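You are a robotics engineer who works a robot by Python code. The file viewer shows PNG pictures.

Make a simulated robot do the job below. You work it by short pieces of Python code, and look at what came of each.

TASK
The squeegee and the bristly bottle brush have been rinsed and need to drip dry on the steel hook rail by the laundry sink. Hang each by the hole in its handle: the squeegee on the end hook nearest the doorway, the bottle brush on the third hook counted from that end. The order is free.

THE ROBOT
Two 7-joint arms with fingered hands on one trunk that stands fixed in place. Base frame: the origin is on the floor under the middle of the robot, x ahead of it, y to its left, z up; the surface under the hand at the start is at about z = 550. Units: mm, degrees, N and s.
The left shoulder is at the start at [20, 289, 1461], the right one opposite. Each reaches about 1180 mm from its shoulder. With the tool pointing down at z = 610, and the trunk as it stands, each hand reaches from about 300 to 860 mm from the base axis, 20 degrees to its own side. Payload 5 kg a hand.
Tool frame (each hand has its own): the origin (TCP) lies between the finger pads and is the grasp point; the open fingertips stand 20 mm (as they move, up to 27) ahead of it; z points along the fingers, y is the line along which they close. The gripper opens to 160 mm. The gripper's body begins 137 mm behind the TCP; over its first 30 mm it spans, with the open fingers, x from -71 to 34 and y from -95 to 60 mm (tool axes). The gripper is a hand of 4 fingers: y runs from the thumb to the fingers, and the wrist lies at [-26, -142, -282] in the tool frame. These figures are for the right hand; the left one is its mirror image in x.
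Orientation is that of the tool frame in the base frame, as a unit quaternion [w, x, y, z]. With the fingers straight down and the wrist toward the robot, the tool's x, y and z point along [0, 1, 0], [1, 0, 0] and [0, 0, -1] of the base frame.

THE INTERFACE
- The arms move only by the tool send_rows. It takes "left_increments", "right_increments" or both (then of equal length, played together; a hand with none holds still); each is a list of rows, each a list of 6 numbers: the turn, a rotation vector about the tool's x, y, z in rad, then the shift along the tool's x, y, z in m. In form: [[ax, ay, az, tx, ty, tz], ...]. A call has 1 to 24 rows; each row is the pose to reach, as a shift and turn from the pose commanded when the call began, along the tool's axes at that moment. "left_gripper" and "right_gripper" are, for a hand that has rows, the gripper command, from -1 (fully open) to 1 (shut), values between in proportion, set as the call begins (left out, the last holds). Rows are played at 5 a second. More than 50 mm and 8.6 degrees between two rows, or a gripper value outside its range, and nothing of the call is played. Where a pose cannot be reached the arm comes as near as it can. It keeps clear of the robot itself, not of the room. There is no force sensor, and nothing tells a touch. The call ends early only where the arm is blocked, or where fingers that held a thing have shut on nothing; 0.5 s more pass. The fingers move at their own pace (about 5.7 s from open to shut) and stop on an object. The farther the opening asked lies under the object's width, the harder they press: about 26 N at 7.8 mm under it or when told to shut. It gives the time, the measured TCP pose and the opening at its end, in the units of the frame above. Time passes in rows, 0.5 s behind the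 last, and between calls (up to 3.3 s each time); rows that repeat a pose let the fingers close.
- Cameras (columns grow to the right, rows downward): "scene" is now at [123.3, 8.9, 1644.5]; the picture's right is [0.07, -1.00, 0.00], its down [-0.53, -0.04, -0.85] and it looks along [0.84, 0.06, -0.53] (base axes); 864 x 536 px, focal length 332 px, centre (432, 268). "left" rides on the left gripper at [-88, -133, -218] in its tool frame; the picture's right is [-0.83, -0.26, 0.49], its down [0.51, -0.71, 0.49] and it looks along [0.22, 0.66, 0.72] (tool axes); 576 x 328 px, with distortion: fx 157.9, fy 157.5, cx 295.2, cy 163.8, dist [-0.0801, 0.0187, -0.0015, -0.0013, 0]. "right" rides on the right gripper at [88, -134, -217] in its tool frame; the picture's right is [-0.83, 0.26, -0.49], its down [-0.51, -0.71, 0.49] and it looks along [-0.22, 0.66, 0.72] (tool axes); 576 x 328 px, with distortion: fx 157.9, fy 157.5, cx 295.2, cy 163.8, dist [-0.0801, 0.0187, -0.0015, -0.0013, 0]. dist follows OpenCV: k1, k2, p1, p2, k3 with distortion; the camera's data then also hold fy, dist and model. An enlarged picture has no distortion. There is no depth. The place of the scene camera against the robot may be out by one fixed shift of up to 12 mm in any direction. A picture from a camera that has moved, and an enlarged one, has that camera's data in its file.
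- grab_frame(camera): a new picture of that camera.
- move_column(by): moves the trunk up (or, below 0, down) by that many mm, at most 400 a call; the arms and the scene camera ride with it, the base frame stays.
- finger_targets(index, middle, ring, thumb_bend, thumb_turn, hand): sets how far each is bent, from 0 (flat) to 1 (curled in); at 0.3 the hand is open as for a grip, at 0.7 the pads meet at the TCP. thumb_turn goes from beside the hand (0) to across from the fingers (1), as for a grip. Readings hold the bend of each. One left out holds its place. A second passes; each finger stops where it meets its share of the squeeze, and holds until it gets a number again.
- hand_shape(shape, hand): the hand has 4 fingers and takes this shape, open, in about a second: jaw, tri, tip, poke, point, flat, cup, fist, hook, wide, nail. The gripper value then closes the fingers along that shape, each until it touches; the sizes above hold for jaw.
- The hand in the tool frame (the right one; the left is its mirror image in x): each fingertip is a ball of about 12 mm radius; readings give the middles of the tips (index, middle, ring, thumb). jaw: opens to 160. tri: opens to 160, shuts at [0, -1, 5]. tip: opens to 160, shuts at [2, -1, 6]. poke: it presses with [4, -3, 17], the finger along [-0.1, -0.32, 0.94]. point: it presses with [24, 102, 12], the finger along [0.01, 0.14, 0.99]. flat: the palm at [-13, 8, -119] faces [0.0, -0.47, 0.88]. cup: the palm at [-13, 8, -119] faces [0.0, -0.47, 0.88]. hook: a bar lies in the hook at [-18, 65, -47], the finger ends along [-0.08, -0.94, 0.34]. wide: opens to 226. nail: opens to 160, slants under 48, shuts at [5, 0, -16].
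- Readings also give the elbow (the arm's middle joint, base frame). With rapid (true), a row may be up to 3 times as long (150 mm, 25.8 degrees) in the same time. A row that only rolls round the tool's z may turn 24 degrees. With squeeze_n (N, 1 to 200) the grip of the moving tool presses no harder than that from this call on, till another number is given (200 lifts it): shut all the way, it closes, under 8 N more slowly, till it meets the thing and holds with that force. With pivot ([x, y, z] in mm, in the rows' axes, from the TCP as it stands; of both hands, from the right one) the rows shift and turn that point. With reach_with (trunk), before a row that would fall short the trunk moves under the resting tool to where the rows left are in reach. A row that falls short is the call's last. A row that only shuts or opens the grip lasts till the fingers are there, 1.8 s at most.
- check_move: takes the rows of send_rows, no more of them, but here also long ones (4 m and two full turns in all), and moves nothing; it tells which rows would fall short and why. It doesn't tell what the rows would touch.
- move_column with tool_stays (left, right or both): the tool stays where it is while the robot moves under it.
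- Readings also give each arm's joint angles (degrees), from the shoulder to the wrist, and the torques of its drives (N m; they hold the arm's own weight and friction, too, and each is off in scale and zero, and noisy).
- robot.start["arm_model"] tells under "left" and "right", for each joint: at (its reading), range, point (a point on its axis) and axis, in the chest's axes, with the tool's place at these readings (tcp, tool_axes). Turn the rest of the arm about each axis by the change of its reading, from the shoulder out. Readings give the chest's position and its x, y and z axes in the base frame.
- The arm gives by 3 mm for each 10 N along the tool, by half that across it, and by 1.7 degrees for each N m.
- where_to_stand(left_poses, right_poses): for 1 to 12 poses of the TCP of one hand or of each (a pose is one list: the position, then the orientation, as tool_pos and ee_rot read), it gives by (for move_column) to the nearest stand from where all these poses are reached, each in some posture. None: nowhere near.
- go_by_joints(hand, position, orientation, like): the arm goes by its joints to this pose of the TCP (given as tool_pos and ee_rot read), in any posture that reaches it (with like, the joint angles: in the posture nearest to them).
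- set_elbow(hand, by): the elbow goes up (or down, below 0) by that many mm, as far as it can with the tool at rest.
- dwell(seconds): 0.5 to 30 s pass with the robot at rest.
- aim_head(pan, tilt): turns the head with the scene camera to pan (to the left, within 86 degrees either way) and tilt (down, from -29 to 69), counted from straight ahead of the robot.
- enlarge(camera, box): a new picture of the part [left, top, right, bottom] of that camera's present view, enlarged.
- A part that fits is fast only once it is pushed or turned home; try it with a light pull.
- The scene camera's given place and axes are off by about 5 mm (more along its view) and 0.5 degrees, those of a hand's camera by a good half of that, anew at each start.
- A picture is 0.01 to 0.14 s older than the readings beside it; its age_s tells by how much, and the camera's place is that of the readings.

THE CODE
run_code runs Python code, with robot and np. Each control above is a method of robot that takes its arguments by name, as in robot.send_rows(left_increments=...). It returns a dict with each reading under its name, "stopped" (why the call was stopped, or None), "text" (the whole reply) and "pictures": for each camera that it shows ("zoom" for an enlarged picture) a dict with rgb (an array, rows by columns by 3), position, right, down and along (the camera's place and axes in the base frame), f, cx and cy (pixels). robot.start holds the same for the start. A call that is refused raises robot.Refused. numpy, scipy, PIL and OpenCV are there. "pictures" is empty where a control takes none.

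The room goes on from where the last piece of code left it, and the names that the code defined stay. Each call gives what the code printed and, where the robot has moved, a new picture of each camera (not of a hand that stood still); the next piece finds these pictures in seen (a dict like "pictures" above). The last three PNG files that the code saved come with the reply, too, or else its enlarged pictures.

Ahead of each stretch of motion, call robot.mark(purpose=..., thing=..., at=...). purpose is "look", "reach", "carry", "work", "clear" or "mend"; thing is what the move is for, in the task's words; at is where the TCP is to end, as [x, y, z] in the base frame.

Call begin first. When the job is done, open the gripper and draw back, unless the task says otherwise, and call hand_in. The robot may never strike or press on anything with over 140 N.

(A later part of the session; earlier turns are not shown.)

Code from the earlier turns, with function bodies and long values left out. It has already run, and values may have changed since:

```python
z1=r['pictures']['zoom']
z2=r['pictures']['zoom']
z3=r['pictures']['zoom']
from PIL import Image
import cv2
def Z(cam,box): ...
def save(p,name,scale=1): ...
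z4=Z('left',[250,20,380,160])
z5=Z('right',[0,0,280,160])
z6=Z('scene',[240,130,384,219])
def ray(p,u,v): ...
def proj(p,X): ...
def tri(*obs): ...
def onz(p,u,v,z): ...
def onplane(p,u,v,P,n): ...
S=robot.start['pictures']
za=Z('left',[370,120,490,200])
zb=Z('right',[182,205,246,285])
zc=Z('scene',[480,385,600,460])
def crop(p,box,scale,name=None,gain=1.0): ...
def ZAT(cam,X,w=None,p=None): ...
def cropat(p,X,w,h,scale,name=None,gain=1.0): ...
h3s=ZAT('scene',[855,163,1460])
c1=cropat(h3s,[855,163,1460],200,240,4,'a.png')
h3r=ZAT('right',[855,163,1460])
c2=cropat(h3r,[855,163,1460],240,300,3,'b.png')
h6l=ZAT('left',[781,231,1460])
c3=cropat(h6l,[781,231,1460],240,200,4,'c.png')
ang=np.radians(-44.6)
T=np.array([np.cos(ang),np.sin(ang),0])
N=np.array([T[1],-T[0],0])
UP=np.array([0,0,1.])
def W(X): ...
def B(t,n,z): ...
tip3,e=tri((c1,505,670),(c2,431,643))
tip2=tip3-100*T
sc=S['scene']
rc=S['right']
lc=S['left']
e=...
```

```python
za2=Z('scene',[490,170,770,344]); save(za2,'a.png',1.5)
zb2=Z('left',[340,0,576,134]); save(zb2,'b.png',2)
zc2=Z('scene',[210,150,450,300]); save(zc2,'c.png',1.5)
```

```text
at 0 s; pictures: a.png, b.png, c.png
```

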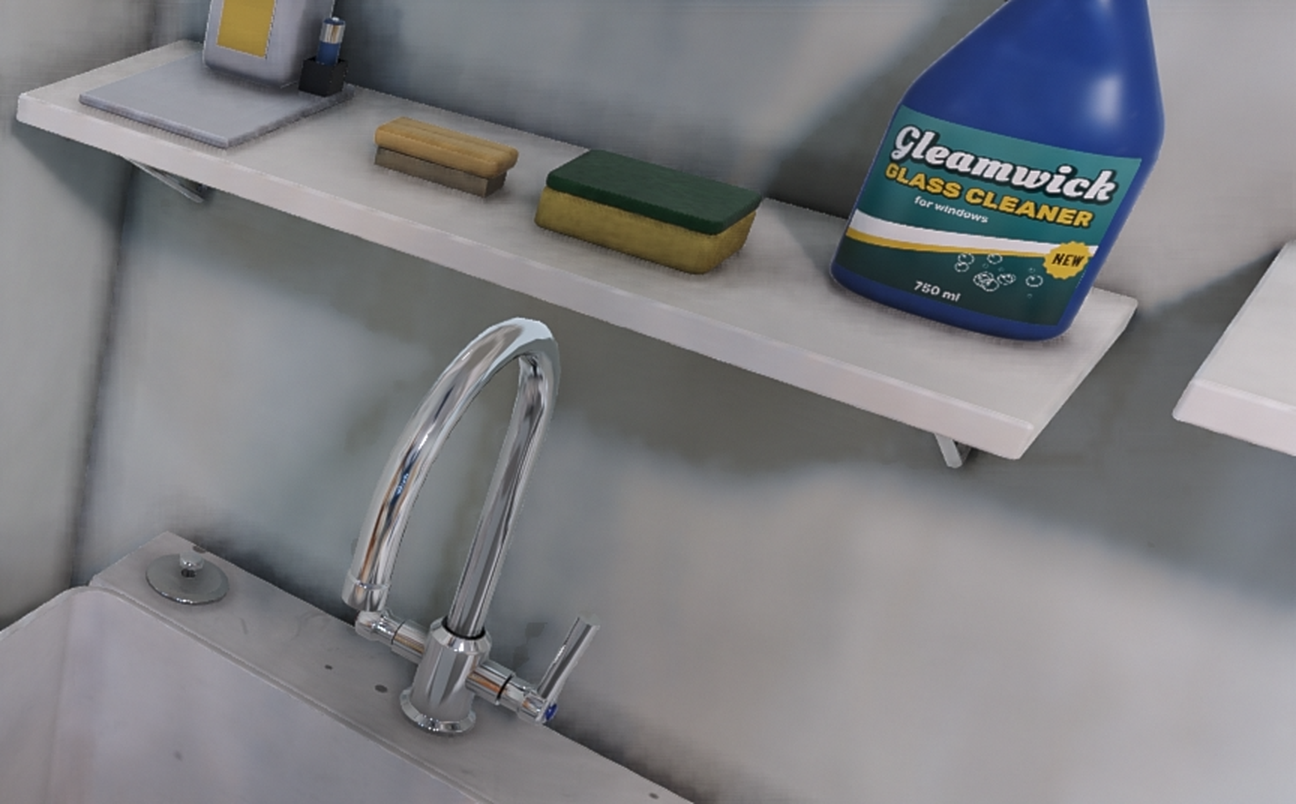

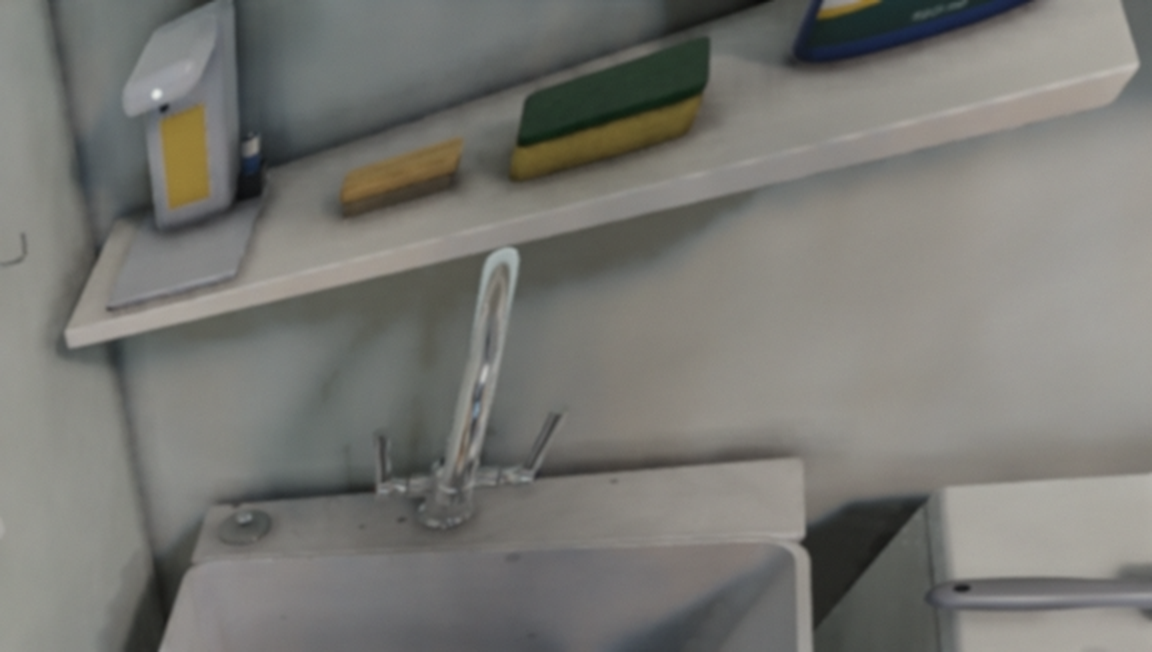

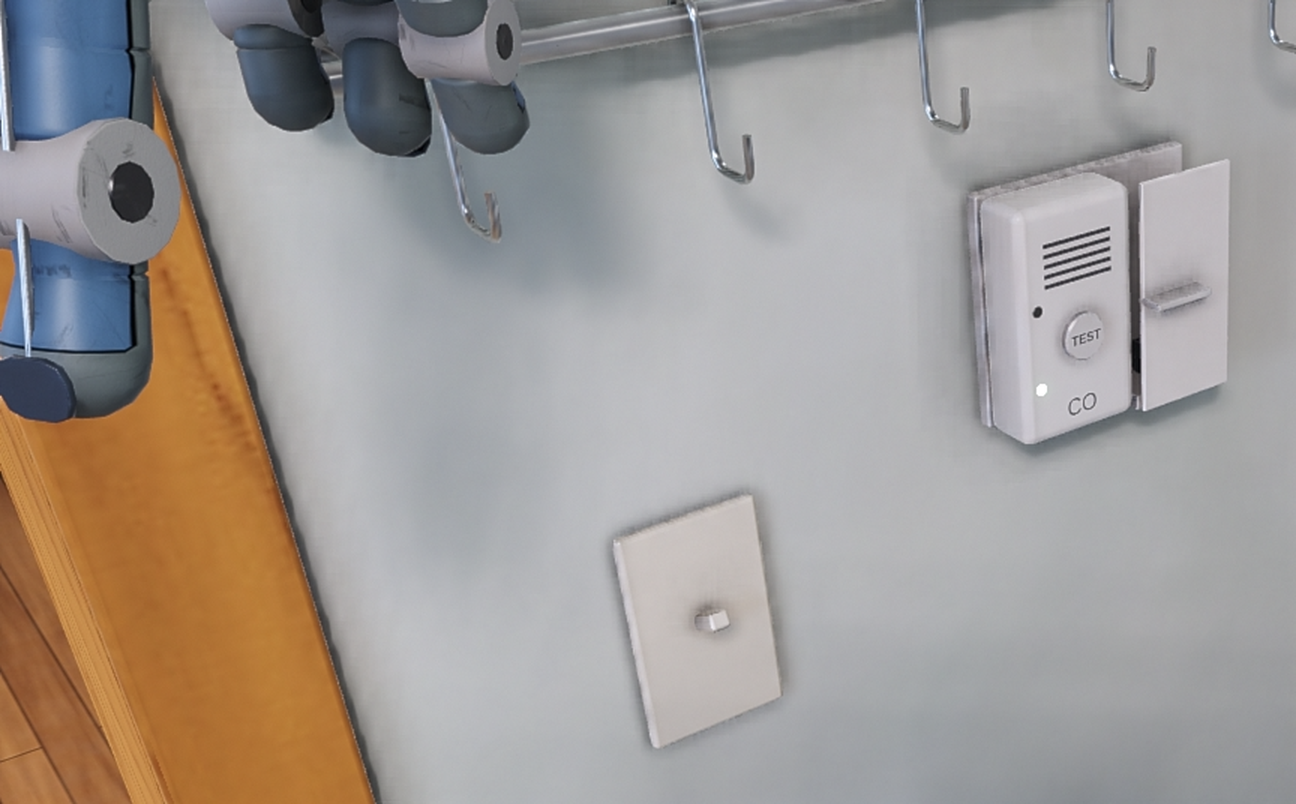

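```python
def show(nm,*obs):
    X,e=tri(*obs); print(nm,'base',X,'wall',W(X),e); return X
show('shelf FL',(za2,20/1.5,96/1.5),(zb2,66/2,331/2))
show('shelf FR',(za2,1032/1.5,428/1.5),(zb2,1138/2,64/2))
show('spout',(za2,365/1.5,598/1.5),(zb,920/2,85/2))
show('tap top',(za2,520/1.5,322/1.5),(zb2,502/2,250/2))
show('tap base',(za2,438/1.5,712/1.5),(zb2,446/2,513/2))
show('rim BL',(za2,88/1.5,586/1.5),(zb2,193/2,565/2))
show('deck BR',(sc,678,364),(zb2,802/2,459/2))
show('washer BL',(sc,706,393),(zb2,942/2,488/2))
show('sw TL',(zc2,617/1.5,541/1.5),(z5,108/2,485/2))
show('sw TR',(zc2,751/1.5,495/1.5),(z5,303/2,490/2))
show('sw BR',(zc2,781/1.5,696/1.5),(z5,381/2,588/2))
show('toggle',(zc2,719/1.5,621/1.5),(z5,253/2,555/2))
show('co TL back',(zc2,970/1.5,193/1.5),(z5,535/2,376/2))
show('co BL front',(zc2,1030/1.5,443/1.5),(z5,585/2,530/2))
show('co TR front',(zc2,1228/1.5,160/1.5),(z5,777/2,438/2))
print('door edge',W(onplane(zc2,265/1.5,440/1.5,B(0,-770,0),N)),W(onplane(zc2,100/1.5,620/1.5,B(0,-755,0),N)))
print('tip1',W(onz(z6,546/1.5,503/1.5,1445.8)),'tip2',W(onz(z6,977/1.5,408/1.5,1445.8)))
for uv in [(447,292),(578,263),(692,239),(792,218)]: print(W(onz(z2,*uv,1445.8)))
print('washer FL',W(onz(lc,541,217,900)))

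from scipy.spatial.transform import Rotation as Ro, Slerp
from scipy.optimize import least_squares
AM=robot.start['arm_model']
CH0=np.array(robot.start['chest position']); CA0=np.array(robot.start['chest axes']).T
def fk(hand,q,chz=None,ch=None,ca=None):
    m=AM[hand]; R=np.eye(3); p=np.zeros(3); pts=[];axs=[]
    ch=np.array([CH0[0],CH0[1],CH0[2] if chz is None else chz]) if ch is None else np.array(ch)
    ca=CA0 if ca is None else ca
    for i in range(7):
        a=np.array(m['axis'][i]);a=a/np.linalg.norm(a); c=np.array(m['point'][i])
        pts.append(ch+ca@(R@c+p)); axs.append(ca@R@a)
        Ri=Ro.from_rotvec(a*np.radians(q[i]-m['at'][i])).as_matrix()
        p=R@(c-Ri@c)+p; R=R@Ri
    return ch+ca@(R@np.array(m['tcp'])+p), ca@R@np.array(m['tool_axes']).T, np.array(pts),np.array(axs)
print(fk('right',robot.start['right_joint angles'])[:3])
def Q(R):
    x,y,z,w=Ro.from_matrix(R).as_quat(); return [float(w),float(x),float(y),float(z)]
def RM(q): return Ro.from_quat([q[1],q[2],q[3],q[0]]).as_matrix()
def rot(axis,deg): a=np.array(axis,float); return Ro.from_rotvec(a/np.linalg.norm(a)*np.radians(deg)).as_matrix()
def frame(y,z):
    z=np.array(z,float);z/=np.linalg.norm(z); y=np.array(y,float); y-=z*(y@z); y/=np.linalg.norm(y)
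    return np.stack([np.cross(y,z),y,z],1)
def ik(hand,P,R,chz,q0,w=0.02):
    rg=np.array(AM[hand]['range']); q0=np.clip(np.array(q0,float),rg[:,0]+1.1,rg[:,1]-1.1)
    def f(q):
        p,r,_,_=fk(hand,q,chz)
        return np.r_[p-P,300*Ro.from_matrix(r@R.T).as_rotvec(),w*(q-q0)]
    s=least_squares(f,q0,bounds=(rg[:,0]+1,rg[:,1]-1),max_nfev=60)
    return s.x,np.linalg.norm(s.fun[:6])
```

```text
shelf FL base [1166.6 -119.3 1288.2] wall [ 914.4 -734.2 1288.2] [1.9 1.9]
shelf FR base [ 744.8 -526.4 1289.9] wall [ 899.9 -148.2 1289.9] [0.7 0.7]
spout base [ 889.3 -322.8 1073.4] wall [ 859.8 -394.6 1073.4] [0.1 0.1]
tap top base [ 967.9 -403.1 1226. ] wall [ 972.3 -392.6 1226. ] [2.6 2.6]
tap base base [1013.1 -450.5  879. ] wall [1037.7 -390.6  879. ] [0.6 0.6]
rim BL base [1165.3 -216.3  868.6] wall [ 981.6 -664.2  868.6] [0.6 0.6]
deck BR base [ 849.1 -666.9  882.2] wall [1072.9 -121.4  882.2] [1.7 1.7]
washer BL base [ 763.4 -701.3  865.7] wall [1036.   -36.7  865.7] [1.8 1.8]
sw TL base [ 786.5  309.1 1262.1] wall [ 342.9 -772.3 1262.1] [0.4 0.4]
sw TR base [ 835.6  263.  1260.2] wall [ 410.3 -774.  1260.2] [0.2 0.2]
sw BR base [ 834.2  262.7 1149.4] wall [ 409.5 -772.8 1149.4] [0.1 0.1]
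toggle base [ 798.   273.9 1215.3] wall [ 375.9 -755.3 1215.3] [0.6 0.6]
co TL back base [ 928.   170.2 1374.6] wall [ 541.3 -772.8 1374.6] [0.3 0.3]
co BL front base [ 906.2  145.1 1257.3] wall [ 543.3 -739.6 1257.3] [1.2 1.2]
co TR front base [ 992.8   52.8 1372.6] wall [ 669.8 -734.7 1372.6] [0.3 0.3]
door edge [ 218.3 -770.  1351.9] [ 146.  -755.  1309.8]
tip1 [ 296.8 -703.1 1445.8] tip2 [ 396.1 -703.2 1445.8]
[ 494.6 -702.4 1445.8]
[ 594.3 -702.7 1445.8]
[ 692.1 -700.5 1445.8]
[ 789.5 -698.2 1445.8]
washer FL [482.2 -60.9 900. ]
(array([ 771.5, -283.9, 1559.1]), array([[-0.,  1.,  0.],
       [ 1.,  0.,  0.],
       [ 0.,  0., -1.]]), array([[  20.6, -208.3, 1460.7],
       [  20.7, -289.1, 1460.7],
       [  68.9, -297.3, 1585.7],
       [ 213.6, -315.3, 1864.8],
       [ 349.3, -315.3, 1880.1],
       [ 627.1, -310.4, 1840. ],
       [ 660.5, -310.4, 1796.3]]))
at 0 s; pictures: none, as the robot has not moved
```

```python
rng=np.random.default_rng(0)
def sols(hand,P,R,chz,n=30):
    rg=np.array(AM[hand]['range']); out=[]
    for i in range(n):
        q0=rng.uniform(rg[:,0]+5,rg[:,1]-5)
        q,e=ik(hand,P,R,chz,q0,w=0.005)
        if e<1:
            m=np.min(np.minimum(q-rg[:,0],rg[:,1]-q)); pts=fk(hand,q,chz)[2]
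            out.append((m,q,pts))
    return sorted(out,key=lambda a:-a[0])
def rep(nm,hand,P,R,chz,k=6):
    o=sols(hand,P,R,chz); print(nm,chz,len(o))
    for m,q,pts in o[:k]: print('  m%.0f'%m,np.round(q),'elb',np.round(W(pts[3])),'wr',np.round(W(pts[5])))
Rsq=frame(-0.18*T-0.984*N,-UP); Psq=B(697,-356,570)
Rbr=frame(T+0.07*N,-UP); Pbr=B(853,-348,570)
rep('sq','right',Psq,Rsq,1250)
rep('sqflip','right',Psq,Rsq@rot([0,0,1],180),1100)
rep('br','right',Pbr,Rbr,1250)
for ht in (297,495):
  for tilt,az in ((10,25),(80,0)):
    R=frame(-T,-UP); R=rot(UP,-az)@R; R=rot(T,-tilt)@R if (rot(T,-tilt)@(-UP))@N<0 else rot(T,tilt)@R
    P=B(ht,-703,1446)+R@np.array([62,0,-5])
    print(W(R[:,0]*100),W(R[:,2]*100))
    rep('hook %d tilt %d'%(ht,tilt),'right',P,R,1550,4)
```

```text
sq 1250 23
  m57 [ 60.  34.  89.  59. -72. -32. -49.] elb [ 614.  114. 1055.] wr [ 749. -221.  852.]
  m57 [ 60.  34.  88.  59. -71. -31. -50.] elb [ 614.  114. 1056.] wr [ 749. -221.  852.]
  m57 [ 61.  34.  87.  59. -71. -31. -50.] elb [ 615.  113. 1058.] wr [ 749. -221.  852.]
  m53 [ 74.  30.  57.  59. -31. -21. -69.] elb [ 630.   68. 1125.] wr [ 749. -221.  852.]
  m53 [ 75.  30.  54.  59. -26. -20. -72.] elb [ 630.   63. 1130.] wr [ 749. -221.  852.]
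  m47 [  82.   24.   35.   59.   15.  -19. -100.] elb [ 623.   19. 1166.] wr [ 749. -221.  852.]
sqflip 1100 16
  m20 [ 84.  -2.  44.  34. 112.  95. -24.] elb [ 506. -145. 1032.] wr [ 645. -491.  852.]
  m19 [ 86.  -4.  33.  34. 122.  92. -26.] elb [ 497. -155. 1043.] wr [ 645. -491.  852.]
  m18 [ 87.  -5.  28.  34. -52. -90. 153.] elb [ 491. -160. 1048.] wr [ 645. -491.  852.]
  m17 [ 82.   0.  55.  34. 101.  98. -23.] elb [ 514. -135. 1018.] wr [ 645. -491.  852.]
  m16 [ 88.  -7.  21.  34. 135.  89. -28.] elb [ 483. -167. 1052.] wr [ 645. -491.  852.]
  m15 [ 88.  -8.  19.  34. -44. -88. 151.] elb [ 481. -168. 1053.] wr [ 645. -491.  852.]
br 1250 21
  m43 [ 58.  20.  98.  45.  29.  63. -86.] elb [ 563.   15. 1025.] wr [ 709. -332.  852.]
  m42 [ 65.  19.  80.  45.  42.  59. -80.] elb [ 576.    1. 1060.] wr [ 709. -332.  852.]
  m42 [ 66.  19.  77.  45.  44.  59. -79.] elb [ 578.   -2. 1066.] wr [ 709. -332.  852.]
  m40 [ 72.  17.  58.  45.  58.  53. -73.] elb [ 580.  -26. 1100.] wr [ 709. -332.  852.]
  m37 [ 54.  19. 110.  45.  21.  65. -91.] elb [ 550.   20. 1003.] wr [ 709. -332.  852.]
  m37 [ 76.  14.  45.  45.  68.  49. -70.] elb [ 575.  -46. 1121.] wr [ 709. -332.  852.]
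[-42.3  89.3 -15.7] [ -0.  -17.4 -98.5]
hook 297 tilt 10 1550 23
  m19 [104.  -4.  89.  55. -49. -65. -59.] elb [ 479. -157. 1659.] wr [ 411. -562. 1713.]
  m19 [103.  -4.  91.  55. 129.  66. 122.] elb [ 480. -158. 1652.] wr [ 411. -562. 1713.]
  m19 [106.  -4.  86.  55. 135.  64. 120.] elb [ 477. -155. 1669.] wr [ 411. -562. 1713.]
  m19 [101.  -4.  95.  55. 125.  67. 123.] elb [ 481. -161. 1640.] wr [ 411. -562. 1713.]
[ -0.   17.4 -98.5] [ -0.  -98.5 -17.4]
hook 297 tilt 80 1550 23
  m41 [  73.   18.  101.   91.  -66.  -18. -125.] elb [ 589.  -29. 1429.] wr [ 439. -414. 1461.]
  m40 [  69.   17.  107.   91.  -74.  -22. -120.] elb [ 578.  -29. 1400.] wr [ 439. -414. 1461.]
  m38 [ 99.  15.  66.  91.  63. -17. 130.] elb [ 587.  -56. 1607.] wr [ 439. -414. 1461.]
  m37 [100.  14.  65.  91.  65. -18. 129.] elb [ 585.  -58. 1614.] wr [ 439. -414. 1461.]
[-42.3  89.3 -15.7] [ -0.  -17.4 -98.5]
hook 495 tilt 10 1550 0
[ -0.   17.4 -98.5] [ -0.  -98.5 -17.4]
hook 495 tilt 80 1550 20
  m26 [ 114.    3.   24.   71. -103.   58.  -37.] elb [ 525.  -98. 1703.] wr [ 637. -414. 1461.]
  m24 [ 72.  21. 110.  71. 140.  40.  25.] elb [ 603.   -3. 1429.] wr [ 637. -414. 1461.]
  m24 [ 65.  18. 123.  71. 123.  46.  33.] elb [ 581.  -11. 1383.] wr [ 637. -414. 1461.]
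  m23 [ 65.  18. 124.  71. 123.  46.  34.] elb [ 580.  -12. 1382.] wr [ 637. -414. 1461.]
at 0 s; pictures: none, as the robot has not moved
```

```python
for z in (870,950,1020): print(W(onz(sc,740,520,z)), W(onz(sc,610,530,z)), W(onz(sc,800,488,z)))
a=Z('left',[420,90,576,300]); save(a,'a.png',2)
b=Z('scene',[600,370,864,536]); save(b,'b.png',1)
HS=np.array([[11,92,5,14],[-19,92,6,14],[-48,93,0,14],[0,-93,3,14],[11,100,-45,20],[-19,100,-45,20],[-55,100,-45,22],[5,45,-125,32],[-48,45,-125,32],[-18,-30,-165,55],[0,-90,-50,22],[5,-65,-110,30],[-26,-100,-228,52],[88,-134,-217,35],[-26,-142,-282,62]],float)
def spheres(hand,P,R):
    s=HS.copy()
    if hand=='left': s[:,0]*=-1
    return P+s[:,:3]@R.T, s[:,3]
CAMT={'left':(np.array([-88,-133,-218.]),np.array([[-0.83,-0.26,0.49],[0.51,-0.71,0.49],[0.22,0.66,0.72]])),
      'right':(np.array([88,-134,-217.]),np.array([[-0.83,0.26,-0.49],[-0.51,-0.71,0.49],[-0.22,0.66,0.72]]))}
def vcam(hand,P,R):
    c,A=CAMT[hand]
    return dict(position=P+R@c,right=R@A[0],down=R@A[1],along=R@A[2],f=157.9,fy=157.5,cx=295.2,cy=163.8,dist=lc['dist'])
H1=B(296.5,-703,1445.8); H3=B(495.1,-703.3,1445.8)
RL0=RM(robot.start['left_ee_rot']); PL0=np.array(robot.start['left_tool_pos'])
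best=[]
for i in range(20000):
    rv=rng.normal(size=3)*0.8; R=Ro.from_rotvec(rv).as_matrix()@RL0
    C=B(rng.uniform(-80,60),rng.uniform(-600,-400),rng.uniform(1220,1330))
    P=C-R@CAMT['left'][0]
    c,r=spheres('left',P,R); t=c@T; n=c@N
    if (t+r).max()>110: continue
    if (np.linalg.norm(c-H1,axis=1)-r).min()<265: continue
    vc=vcam('left',P,R); ok=True
    for H in (H1,H3):
        if (H-C)@vc['along']<100: ok=False;break
        u,v=proj(vc,H)
        if not(40<u<535 and 35<v<295 and (u>350 or v<90)): ok=False
    if ok: best.append((np.degrees(np.linalg.norm(rv))+0.3*np.linalg.norm(C-H1),P,R,C,rv))
best.sort(key=lambda a:a[0])
for s,P,R,C,rv in best[:8]:
    q,e=ik('left',P,R,1600,robot.start['left_joint angles'])
    print('%.0f'%s,'cam',W(C),'tcp',W(P),P,'rv',np.degrees(rv),proj(vcam('left',P,R),[H1,H3]).ravel(),np.round(q),round(e,1))
```

```text
[733.   93.7 870. ] [522.9 -69.7 870. ] [901.7 165.  870. ]
[665.7  74.4 950. ] [477.3 -72.1 950. ] [817.  138.3 950. ]
[ 606.9   57.5 1020. ] [ 437.4  -74.2 1020. ] [ 742.9  115.  1020. ]
169 cam [  17.2 -519.3 1316.4] tcp [  62.1 -770.5 1227.6] [ 585.2  505.  1227.6] rv [-15.5 -49.8  32. ] [439.   43.5 527.3  45.9] [101.  73.  23. 130. -36.  87. -21.] 0.0
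183 cam [ -68.1 -503.8 1305.1] tcp [  25.6 -738.9 1210.8] [ 537.1  508.2 1210.8] rv [-16.6 -44.8  18.3] [395.2  52.  438.1  59.4] [ 142.  146.   20.  129.   -9.   20. -110.] 0.1
183 cam [  54.7 -494.1 1257.4] tcp [  65.2 -762.6 1230.5] [ 581.9  497.2 1230.5] rv [ -6.7 -63.   33.9] [416.9  50.5 521.3  42.8] [ 85.  59.  30. 125. -36. 114. -21.] 0.0
184 cam [  14.1 -514.1 1246.6] tcp [  72.  -772.7 1194.5] [ 593.8  499.7 1194.5] rv [-16.  -57.7  28.1] [417.7  42.7 488.9  56.3] [ 91.  60.  20. 120. -40. 102.  -9.] 0.0
185 cam [  -9.6 -423.8 1289.3] tcp [  57.4 -664.2 1185.9] [ 507.2  432.6 1185.9] rv [-14.5 -43.7  24.4] [366.1  47.1 421.8  49.7] [ 93.  69.  20. 136. -43.  93. -25.] 0.0
186 cam [   2.6 -440.9 1298.1] tcp [  24.3 -697.8 1217.6] [ 507.3  479.8 1217.6] rv [ -7.6 -49.4  32.2] [403.2  46.  480.   36.7] [ 94.  67.  19. 138. -37. 106. -26.] 0.0
186 cam [  13.9 -447.8 1277. ] tcp [  64.8 -690.4 1169.6] [ 530.9  446.1 1169.6] rv [-20.  -46.8  34.1] [407.5  37.4 478.9  48.2] [ 87.  62.  24. 131. -36. 101. -12.] 0.0
189 cam [  33.4 -471.2 1296. ] tcp [  36.9 -741.2 1291.3] [ 546.7  501.9 1291.3] rv [ -3.2 -66.9  32.9] [423.9  88.7 519.1  78.1] [ 81.  69.  39. 133. -47. 114. -35.] 0.0
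at 0 s; pictures: a.png, b.png
```

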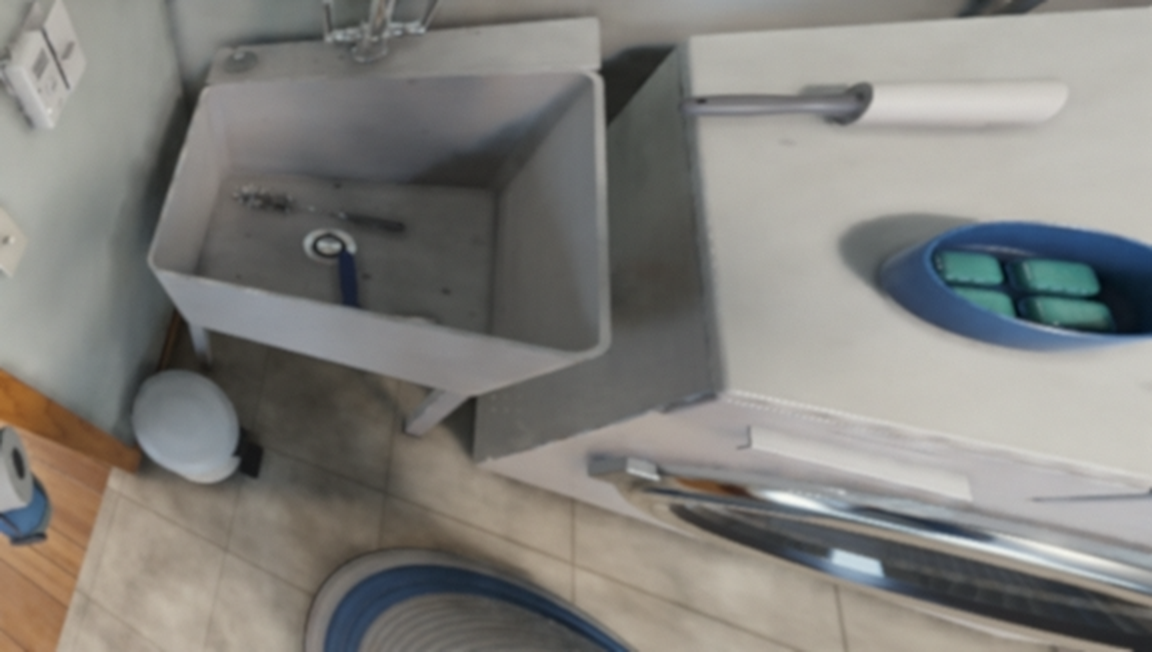

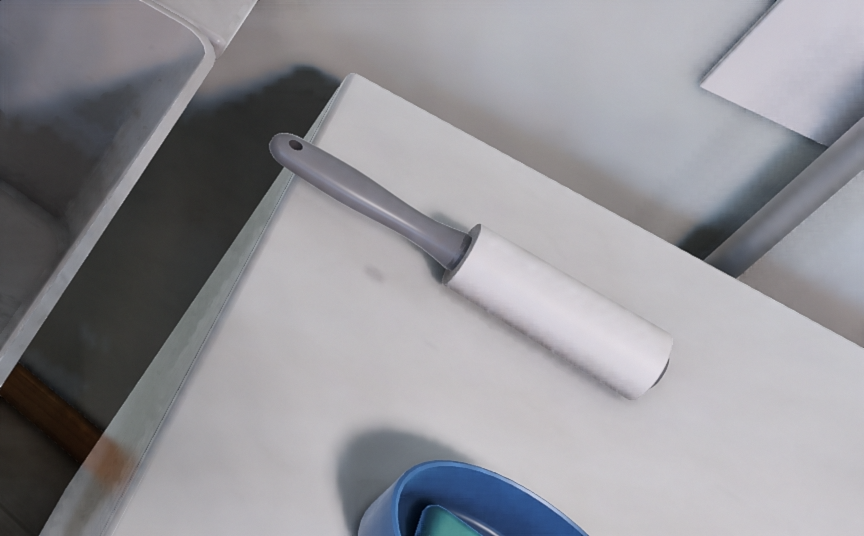

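```python
last=dict(robot.start)
CMD={h:[np.array(last[h+'_tool_pos'],float),RM(last[h+'_ee_rot'])] for h in ('left','right')}
def meas(h,r=None):
    r=r or last; return np.array(r[h+'_tool_pos'],float),RM(r[h+'_ee_rot'])
def upd(r):
    for k,v in r.items():
        if k!='pictures': last[k]=v
    return r
def status(h='right'):
    P,R=meas(h)
    print(h,'t=%.1f'%last['time_s'],'stopped',last['stopped'],'tcp',P,'wall',W(P),'err',W(P-CMD[h][0]),np.degrees(Ro.from_matrix(CMD[h][1].T@R).as_rotvec()),'w',last[h+'_gripper_width'])
    print('   q',last[h+'_joint angles'],'elbow(w)',W(last[h+'_elbow']),'chest',last['chest position'])
    print('   tips',last[h+'_fingertips'],last[h+'_bend'])
def path(h,wps,step=40,astep=7,ease=True,smooth=0,n=None,start=None):
    pts=[tuple(start or CMD[h])]+list(wps)
    seg=[max(np.linalg.norm(b[0]-a[0])/step,np.degrees(Ro.from_matrix(a[1].T@b[1]).magnitude())/astep,1e-6) for a,b in zip(pts[:-1],pts[1:])]
    s=np.r_[0,np.cumsum(seg)]; L=s[-1]
    sl=Slerp(s,Ro.from_matrix([p[1] for p in pts])); PP=np.array([p[0] for p in pts])
    if n is None: n=max(1,int(np.ceil(L+(2 if ease else 0))))
    v=np.ones(n)
    if ease and n>=3: v=np.minimum(1,np.minimum(np.arange(1,n+1),np.arange(n,0,-1))/3)
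    u=np.minimum(np.cumsum(v)/v.sum()*L,L); out=[]
    for x in u:
        w=min(smooth,x,L-x); xs=np.clip(x+np.linspace(-w,w,9),0,L)
        out.append((np.stack([np.interp(xs,s,PP[:,k]) for k in range(3)],1).mean(0),sl(xs).mean().as_matrix()))
    return out
def rows(h,poses):
    P0,R0=CMD[h]
    return [[float(x) for x in np.r_[Ro.from_matrix(R0.T@R).as_rotvec(),R0.T@(P-P0)/1000]] for P,R in poses]
def play(right=None,left=None,**kw):
    n=len(right or left)
    for i in range(0,n,24):
        a=dict(kw) if i==0 else {}
        for h,ps in (('right',right),('left',left)):
            if ps: a[h+'_increments']=rows(h,ps[i:i+24])
        r=upd(robot.send_rows(**a))
        for h,ps in (('right',right),('left',left)):
            if ps: CMD[h]=list(ps[i:i+24][-1])
        bad=[h for h,ps in (('right',right),('left',left)) if ps and np.linalg.norm(meas(h)[0]-CMD[h][0])>10]
        if r['stopped'] or bad:
            print('!!',r['text']); break
    return r
def column(by,**kw):
    z0=last['chest position'][2]; r=upd(robot.move_column(by=by,**kw)); dz=last['chest position'][2]-z0
    for h in CMD:
        if kw.get('tool_stays') not in (h,'both'): CMD[h][0]=CMD[h][0]+dz*UP
    return r
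# obstacles as boxes in wall coordinates
BOX={'wall':([146,-900,0],[1100,-775,2500]),'casing':([135,-900,0],[222,-752,2200]),'back':([1078,-900,0],[1200,900,2500]),
 'rail':([245,-775,1478],[850,-728,1495]),'co':([540,-780,1255],[672,-728,1377]),'switch':([368,-780,1200],[385,-753,1222]),
 'shelf':([898,-740,1265],[1080,-145,1560]),'shelf2':([880,-100,1240],[1080,600,1320]),'tap':([845,-410,1065],[1050,-378,1235]),
 'sinkF':([516,-665,540],[540,-128,872]),'sinkR':([516,-150,540],[985,-126,872]),'sinkL':([516,-667,540],[985,-642,872]),'sinkB':([962,-665,540],[1080,-122,885]),
 'washer':([480,-65,0],[1050,560,900]),'tub':([610,20,870],[780,200,985])}
for i in range(6): BOX['hook%d'%(i+1)]=([293+99.4*i,-733,1424],[300+99.4*i,-701,1447])
def clear(C,r,skip=()):
    Cw=np.stack([C@T,C@N,C[:,2]],1); out={}
    for k,(lo,hi) in BOX.items():
        if k in skip: continue
        out[k]=(np.linalg.norm(np.maximum(0,np.maximum(np.array(lo)-Cw,Cw-np.array(hi))),axis=1)-r).min()
    return out
def pathclear(h,poses,obj=None,skip=(),lim=70):
    m={}
    for i,(P,R) in enumerate(poses):
        for tag,(C,r) in [('hand',spheres(h,P,R))]+([('obj',(P+obj[:,:3]@R.T,obj[:,3]))] if obj is not None else []):
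            for k,d in clear(C,r,skip).items():
                if d<m.get((tag,k),(1e9,))[0]: m[(tag,k)]=(round(d),i)
    print(h,len(poses),{k:v for k,v in m.items() if v[0]<lim})
RL1=Ro.from_rotvec(np.radians([-14,-53,31])).as_matrix()@RL0
CL1=B(0,-490,1310); PL1=CL1-RL1@CAMT['left'][0]
print(W(PL1),proj(vcam('left',PL1,RL1),[H1,H3]))
PL1n=PL1-140*UP
pl=path('left',[(B(80,-570,1440),Ro.from_rotvec(np.radians([-14,-53,31])*0.15).as_matrix()@RL0),(PL1n,RL1)],smooth=2)
pathclear('left',pl)
pr=path('right',[(B(670,-335,1250),Rbr)],n=len(pl)); pathclear('right',pr)
print(robot.check_move(left_increments=rows('left',pl),right_increments=rows('right',pr))['text'])
```

```text
[  43.6 -746.4 1237. ] [[425.2  61.9]
 [500.   64.3]]
left 15 {('hand', 'wall'): (44, 9), ('hand', 'casing'): (24, 8), ('hand', 'rail'): (50, 0)}
right 15 {('hand', 'shelf'): (19, 1)}
left hand would fall short: row 6, 7, 8, 9, 10, 11, 12, 13, 14, 15 (row 6: joint 4 at its end (1 is at the shoulder); short by 37.0 mm and 5.0 degrees; another posture of the arm reaches the last pose; with reach_with the robot looks for a place from which the rows are in reach)
left fingertips at the last pose, as now bent (base frame): [[604.0, 540.0, 1163.0], [595.0, 566.0, 1150.0], [581.0, 591.0, 1142.0], [510.0, 450.0, 1032.0]]
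right fingertips at the last pose, as now bent (base frame): [[779.0, -295.0, 1246.0], [758.0, -315.0, 1245.0], [736.0, -335.0, 1251.0], [649.0, -164.0, 1248.0]]
at 0 s; pictures: scene
```

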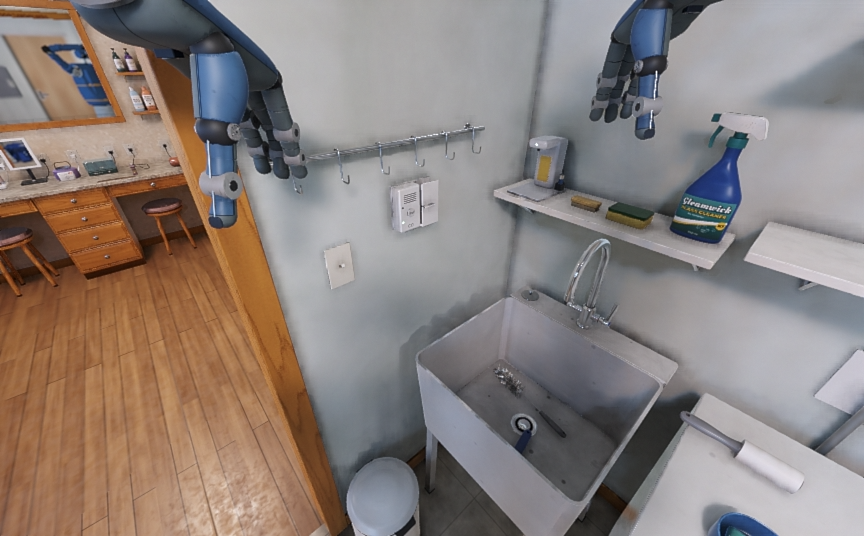

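```python
rvL=np.radians([-14,-53,31]); SHL=np.array([20,289,1461.])
print('wrist end',PL1n+RL1@np.array([26,-142,-282]))
res=[]
for i in range(300):
    f=rng.uniform(0,0.8); Pm=B(rng.uniform(0,160),rng.uniform(-720,-480),rng.uniform(1250,1480))
    Rm=rot(UP,rng.uniform(-10,25))@Ro.from_rotvec(rvL*f).as_matrix()@RL0
    pl=path('left',[(Pm,Rm),(PL1n,RL1)],smooth=3)
    dmin=min(np.linalg.norm(P+R@np.array([26,-142,-282])-SHL) for P,R in pl)
    c=min(min(clear(*spheres('left',P,R)).values()) for P,R in pl)
    res.append((min(dmin-285,c),dmin,c,len(pl),Pm,Rm))
res.sort(key=lambda a:-a[0]+a[3])
for x in res[:5]: print(np.round(x[:4]),W(x[4]))
Pm,Rm=res[0][4:]
pl=path('left',[(Pm,Rm),(PL1n,RL1)],smooth=3); pathclear('left',pl)
pr=path('right',[(B(690,-338,1490),rot(UP,-12)@CMD['right'][1]),(B(670,-335,1250),Rbr)],n=len(pl),smooth=2); pathclear('right',pr)
print(robot.check_move(left_increments=rows('left',pl),right_increments=rows('right',pr))['text'])
```

```text
wrist end [ 249.6  438.1 1152.8]
[  9. 298.   9.  17.] [  28.8 -648.  1315.7]
[  5. 290.   5.  16.] [   3.2 -678.8 1390.6]
[  4. 295.   4.  16.] [   8.5 -688.9 1354.7]
[  2. 297.   2.  15.] [  81.7 -628.9 1390.2]
[  2. 287.  21.  16.] [   8.2 -635.5 1377.3]
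left 17 {('hand', 'wall'): (34, 4), ('hand', 'casing'): (9, 4), ('hand', 'rail'): (39, 1), ('hand', 'hook1'): (66, 0)}
right 17 {('hand', 'shelf'): (28, 0)}
left hand would fall short: row 8, 9, 10, 11, 12, 13, 14, 15, 16, 17 (row 8: joint 4 at its end (1 is at the shoulder); short by 11.0 mm and 2.0 degrees; another posture of the arm reaches the last pose; with reach_with the robot looks for a place from which the rows are in reach)
left fingertips at the last pose, as now bent (base frame): [[604.0, 540.0, 1163.0], [595.0, 566.0, 1150.0], [581.0, 591.0, 1142.0], [510.0, 450.0, 1032.0]]
right fingertips at the last pose, as now bent (base frame): [[779.0, -295.0, 1246.0], [758.0, -315.0, 1245.0], [736.0, -335.0, 1251.0], [649.0, -164.0, 1248.0]]
at 0 s; pictures: scene
```

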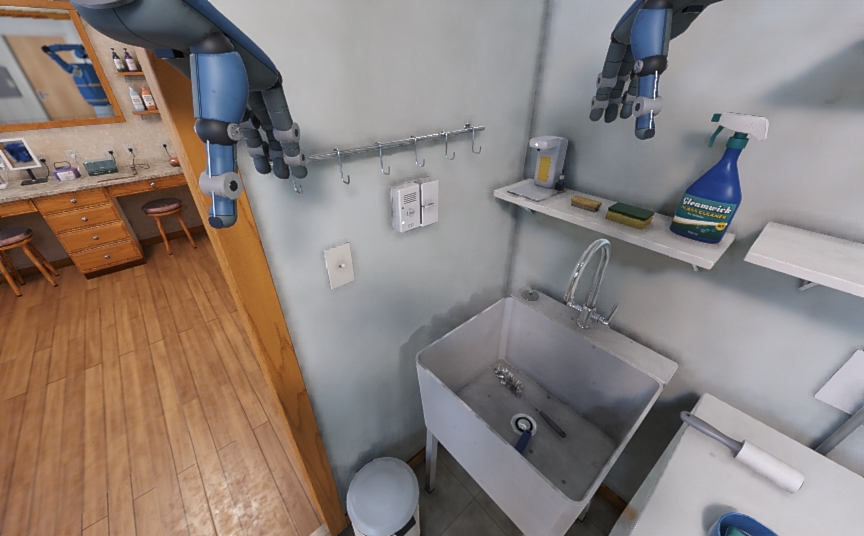

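```python
def Lw(wr,f,yaw=0):
    R=rot(UP,yaw)@Ro.from_rotvec(rvL*f).as_matrix()@RL0
    return (np.array(wr,float)-R@np.array([26,-142,-282]),R)
pl=path('left',[Lw([315,465,1620],0.3),Lw([285,530,1420],0.6),(PL1n,RL1)],smooth=2); pathclear('left',pl)
print([round(np.linalg.norm(P+R@np.array([26,-142,-282])-SHL)) for P,R in pl])
pr=path('right',[(B(690,-338,1490),rot(UP,-12)@CMD['right'][1]),(B(670,-335,1250),Rbr)],n=len(pl),smooth=2); pathclear('right',pr)
print(robot.check_move(left_increments=rows('left',pl),right_increments=rows('right',pr))['text'])
def track(h,poses,chz=None,q=None,every=3):
    q=np.array(last[h+'_joint angles'] if q is None else q); chz=chz or last['chest position'][2]
    for i,(P,R) in enumerate(poses):
        q,e=ik(h,P,R,chz,q,w=0.05)
        if i%every==0 or i==len(poses)-1: print(i,np.round(q),round(e,1),'elb',np.round(W(fk(h,q,chz)[2][3])))
    return q
track('left',pl); track('right',pr)
```

```text
left 16 {('hand', 'wall'): (9, 3), ('hand', 'casing'): (-14, 5), ('hand', 'rail'): (39, 2), ('hand', 'hook1'): (62, 1)}
[484, 465, 439, 417, 398, 381, 367, 357, 351, 346, 345, 348, 359, 380, 400, 412]
right 16 {('hand', 'shelf'): (28, 0)}
every row is in reach
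left fingertips at the last pose, as now bent (base frame): [[604.0, 540.0, 1163.0], [595.0, 566.0, 1150.0], [581.0, 591.0, 1142.0], [510.0, 450.0, 1032.0]]
right fingertips at the last pose, as now bent (base frame): [[779.0, -295.0, 1246.0], [758.0, -315.0, 1245.0], [736.0, -335.0, 1251.0], [649.0, -164.0, 1248.0]]
0 [ 160.   53.   53.  121.  101.   72. -119.] 0.0 elb [-343. -545. 1729.]
3 [ 164.   71.   46.  132.   85.   73. -116.] 0.0 elb [-429. -564. 1619.]
6 [ 163.   96.   44.  139.   64.   76. -121.] 0.0 elb [-490. -551. 1432.]
9 [ 155.  119.   39.  142.   38.   66. -125.] 0.0 elb [-514. -461. 1268.]
12 [ 152.  146.   24.  140.    4.   46. -123.] 0.0 elb [-472. -308. 1125.]
15 [147. 146.   8. 132. -44.  39. -79.] 0.0 elb [-489. -281. 1133.]
0 [158.   2.   1.  77.  -5. -44.   3.] 0.0 elb [ 373.   63. 1861.]
3 [161.  -5.  -2.  89.  -2. -36.  13.] 0.0 elb [ 316.   39. 1871.]
6 [161. -14.  -5.  97.   1. -30.  24.] 0.0 elb [ 267.   -9. 1859.]
9 [157. -22.  -7. 101.   2. -27.  38.] 0.0 elb [ 242.  -63. 1829.]
12 [152. -22.  -3. 102. -19. -27.  70.] 0.0 elb [ 264.  -87. 1809.]
15 [147. -22.  -1. 101. -29. -30.  87.] 0.0 elb [ 281. -106. 1790.]
at 0 s; pictures: scene
```

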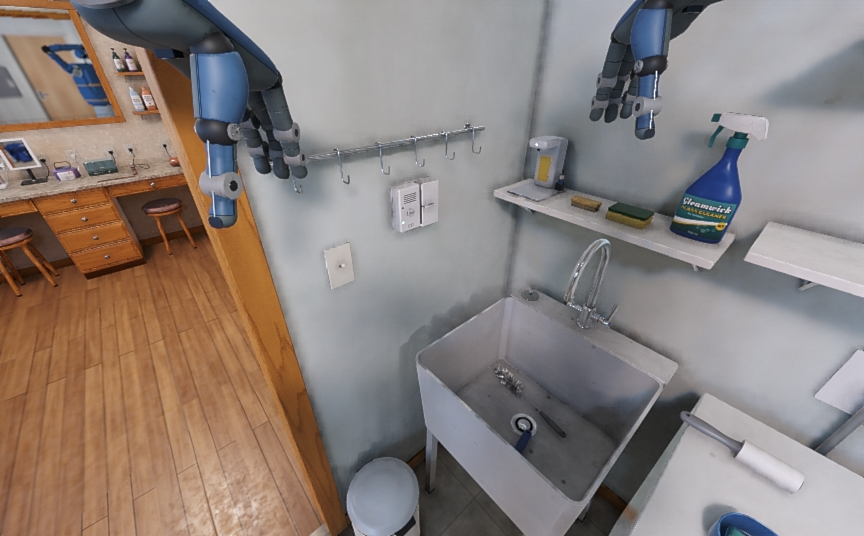

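```python
robot.mark(purpose='look',thing='doorway',at=[float(x) for x in CMD['left'][0]])
r=upd(robot.aim_head(pan=75,tilt=30)); print(r['text'])
```

```text
time_s: 1.8
left_tool_pos: [539.8, 266.1, 1497.5]
left_ee_rot: [0.001, 0.707, 0.707, -0.001]
left_gripper_width: 159.6
left_shape: jaw
left_bend: [0.3, 0.3, 0.3, 0.3, 0.97]
left_fingertips: [[-10.7, 90.8, 5.3], [19.2, 91.9, 5.4], [48.6, 92.7, 0.2], [0.5, -93.3, 2.7]]
left_joint angles: [160.8, 51.2, 54.0, 120.5, 103.7, 72.7, -119.3]
left_joint torques: [25.07, -13.45, 16.7, -16.93, -3.04, -2.0, 0.45]
left_elbow: [138.8, 620.7, 1740.2]
right_tool_pos: [781.0, -281.8, 1552.4]
right_ee_rot: [0.0, 0.707, 0.707, -0.001]
right_gripper_width: 159.7
right_shape: jaw
right_bend: [0.3, 0.3, 0.3, 0.3, 0.97]
right_fingertips: [[10.9, 91.0, 4.4], [-18.3, 91.4, 6.3], [-48.1, 92.9, -0.3], [-0.2, -92.8, 3.7]]
right_joint angles: [158.8, 3.5, 1.8, 77.2, -4.8, -44.5, 1.4]
right_joint torques: [42.47, -2.55, 2.15, -24.81, 0.15, 3.9, 0.06]
right_elbow: [213.5, -313.2, 1863.3]
trunk travel left (down, up): [-462.0, 228.0]
chest position: [9.7, 1.5, 1459.8]
chest axes: [[1.0, 0.0, -0.0064], [0.0, 1.0, -0.0011], [0.0064, 0.0011, 1.0]]
head pan, tilt: [75.0, 30.0]
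at 2 s; pictures: scene
```

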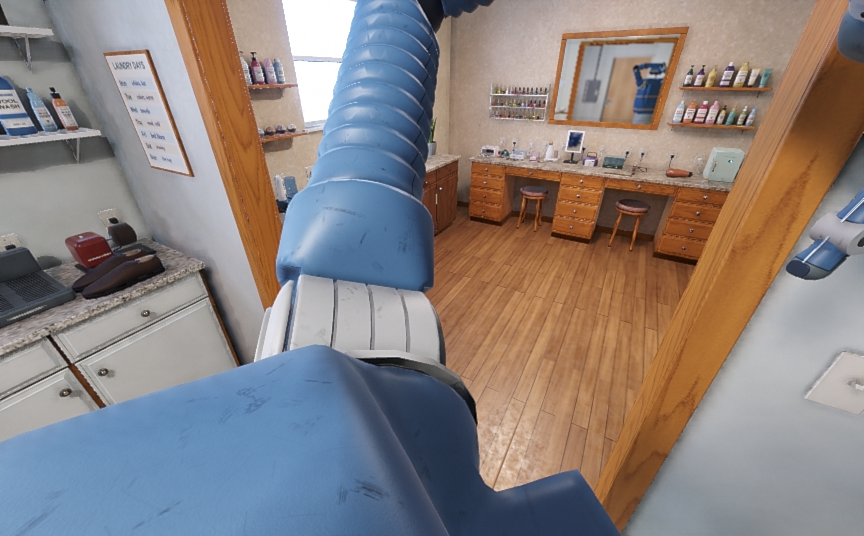

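```python
p=seen['scene']
for uv in [(245,100),(275,250),(195,100),(750,150),(690,290),(600,480),(700,400)]: print(uv,W(onplane(p,*uv,B(0,-757,0),N)),W(onplane(p,*uv,B(0,-900,0),N)))
print(W(onz(p,205,262,900)))
pl=path('left',[Lw([290,440,1660],0.03),Lw([250,555,1460],0.4),(PL1n,RL1)],smooth=2); pathclear('left',pl)
print([round(np.linalg.norm(P+R@np.array([26,-142,-282])-SHL)) for P,R in pl])
pr=path('right',[(B(700,-335,1490),rot(UP,-8)@CMD['right'][1]),(B(690,-310,1150),Rbr)],n=len(pl),smooth=2); pathclear('right',pr)
print(robot.check_move(left_increments=rows('left',pl),right_increments=rows('right',pr))['text'])
track('left',pl); track('right',pr)
```

```text
(245, 100) [-1014.3  -757.   1590. ] [-1228.8  -900.   1577.2]
(275, 250) [-1065.2  -757.   1103. ] [-1290.9  -900.    983.2]
(195, 100) [-1268.5  -757.   1584. ] [-1538.8  -900.   1569.9]
(750, 150) [ 111.5 -757.  1553.2] [ 144.3 -900.  1532.4]
(690, 290) [ 116.6 -757.  1315.5] [ 150.5 -900.  1242.5]
(600, 480) [ 112.2 -757.   691.5] [ 145.2 -900.   481.3]
(700, 400) [ 208.8 -757.  1079.4] [ 263.  -900.   954.5]
[-1630.4  -758.2   900. ]
left 18 {('hand', 'wall'): (57, 3), ('hand', 'casing'): (33, 3), ('hand', 'rail'): (46, 0)}
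[484, 466, 439, 415, 394, 375, 359, 347, 341, 338, 335, 333, 333, 337, 352, 377, 400, 412]
right 18 {('hand', 'shelf'): (28, 0), ('hand', 'tap'): (54, 14)}
left hand would fall short: row 12, 13, 14, 15 (row 12: joint 4 at its end (1 is at the shoulder); short by 9.0 mm and 2.0 degrees; another posture of the arm reaches the last pose; with reach_with the robot looks for a place from which the rows are in reach)
left fingertips at the last pose, as now bent (base frame): [[604.0, 540.0, 1163.0], [595.0, 566.0, 1150.0], [581.0, 591.0, 1142.0], [510.0, 450.0, 1032.0]]
right fingertips at the last pose, as now bent (base frame): [[776.0, -327.0, 1146.0], [755.0, -347.0, 1145.0], [733.0, -367.0, 1151.0], [646.0, -196.0, 1148.0]]
0 [ 160.   53.   53.  121.  102.   72. -120.] 0.0 elb [-342. -544. 1730.]
3 [ 165.   69.   48.  132.   95.   77. -122.] 0.0 elb [-424. -559. 1636.]
6 [ 167.   93.   47.  140.   82.   87. -129.] 0.0 elb [-486. -555. 1457.]
9 [ 160.  119.   49.  143.   62.   83. -141.] 2.0 elb [-505. -476. 1272.]
12 [ 156.  142.   40.  143.   38.   64. -147.] 6.3 elb [-476. -346. 1140.]
15 [ 146.  146.   17.  138.  -20.   38. -101.] 0.1 elb [-497. -278. 1141.]
17 [147. 146.   8. 132. -44.  39. -79.] 0.0 elb [-489. -281. 1133.]
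0 [158.   3.   2.  77.  -5. -44.   3.] 0.0 elb [ 374.   64. 1862.]
3 [161.  -4.  -1.  90.  -3. -35.  11.] 0.0 elb [ 325.   45. 1871.]
6 [160. -12.  -5.  99.   1. -26.  20.] 0.0 elb [ 288.   -2. 1860.]
9 [154. -20.  -8. 103.   5. -20.  30.] 0.0 elb [ 267.  -63. 1827.]
12 [148. -22.  -7. 105. -14. -17.  60.] 0.1 elb [ 280. -100. 1796.]
15 [140. -22.  -5. 105. -39. -19.  95.] 0.0 elb [ 310. -131. 1759.]
17 [137. -22.  -4. 104. -44. -20. 104.] 0.0 elb [ 320. -141. 1744.]
at 2 s; pictures: scene
```

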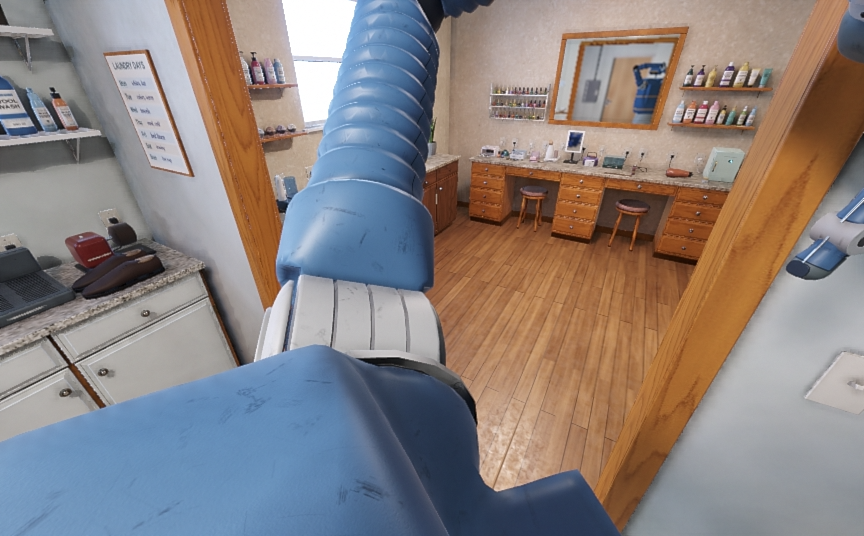

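```python
pl=path('left',[Lw([285,445,1660],0.03),Lw([245,575,1460],0.35),Lw([255,525,1270],0.75),(PL1n,RL1)],smooth=2); pathclear('left',pl)
pr=path('right',[(B(700,-325,1490),rot(UP,-8)@CMD['right'][1]),(B(700,-310,1200),Rbr)],n=len(pl),smooth=2); pathclear('right',pr)
txt=robot.check_move(left_increments=rows('left',pl),right_increments=rows('right',pr))['text']; print(txt)
def mark(purpose,thing,P): robot.mark(purpose=purpose,thing=thing,at=[round(float(x),1) for x in P])
def G(w): return 1-2*w/160
if txt.startswith('every row'):
    mark('reach','bottle brush',Pbr)
    upd(robot.aim_head(pan=-8,tilt=35))
    upd(robot.hand_shape(shape='tri',hand='right')); status()
    play(right=pr,left=pl,right_gripper=G(56)); status(); status('left')
```

```text
left 19 {('hand', 'wall'): (57, 3), ('hand', 'casing'): (33, 3), ('hand', 'rail'): (46, 0)}
right 19 {('hand', 'shelf'): (28, 0), ('hand', 'tap'): (58, 17)}
every row is in reach
left fingertips at the last pose, as now bent (base frame): [[604.0, 540.0, 1163.0], [595.0, 566.0, 1150.0], [581.0, 591.0, 1142.0], [510.0, 450.0, 1032.0]]
right fingertips at the last pose, as now bent (base frame): [[783.0, -334.0, 1196.0], [762.0, -354.0, 1195.0], [740.0, -374.0, 1201.0], [653.0, -203.0, 1198.0]]
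right t=4.7 stopped None tcp [ 780.8 -281.8 1552.6] wall [ 753.8 -347.6 1552.6] err [-0.   0.1  0.5] [-0.1 -0.1  0. ] w 158.0
   q [158.8, 3.5, 1.8, 77.2, -4.8, -44.4, 1.4] elbow(w) [ 373.1   74.5 1864.3] chest [9.6, 1.4, 1459.8]
   tips [[15.0, 91.5, 4.3], [-16.1, 91.9, 5.5], [-44.9, -11.0, -84.2], [-0.2, -92.8, 3.7]] [0.31, 0.3, 0.94, 0.3, 0.97]
right t=10.0 stopped None tcp [ 713.4 -274.5 1199.5] wall [ 700.7 -305.5 1199.5] err [ 0.7  4.5 -0.5] [ 0.2  0.1 -0.1] w 57.3
   q [142.4, -23.6, -7.3, 104.4, -25.7, -20.2, 84.5] elbow(w) [ 292.8 -128.6 1768.7] chest [7.0, 3.5, 1460.1]
   tips [[16.1, 40.2, 6.3], [-15.5, 40.1, 5.7], [-45.3, -11.2, -87.2], [0.1, -42.5, 4.4]] [0.56, 0.56, 0.95, 0.56, 1.0]
left t=10.0 stopped None tcp [ 552.5  499.4 1097.5] wall [  42.7 -743.5 1097.5] err [-0.9  2.8  0.5] [-0.1  0.   0.1] w 159.7
   q [146.2, 146.8, 8.0, 133.6, -44.5, 38.9, -79.8] elbow(w) [-489.6 -271.1 1135.8] chest [7.0, 3.5, 1460.1]
   tips [[-10.6, 91.9, 4.0], [19.2, 91.9, 5.4], [48.6, 92.7, 0.2], [0.5, -93.3, 2.7]] [0.3, 0.3, 0.3, 0.3, 0.97]
at 10 s; pictures: scene, right, left
```

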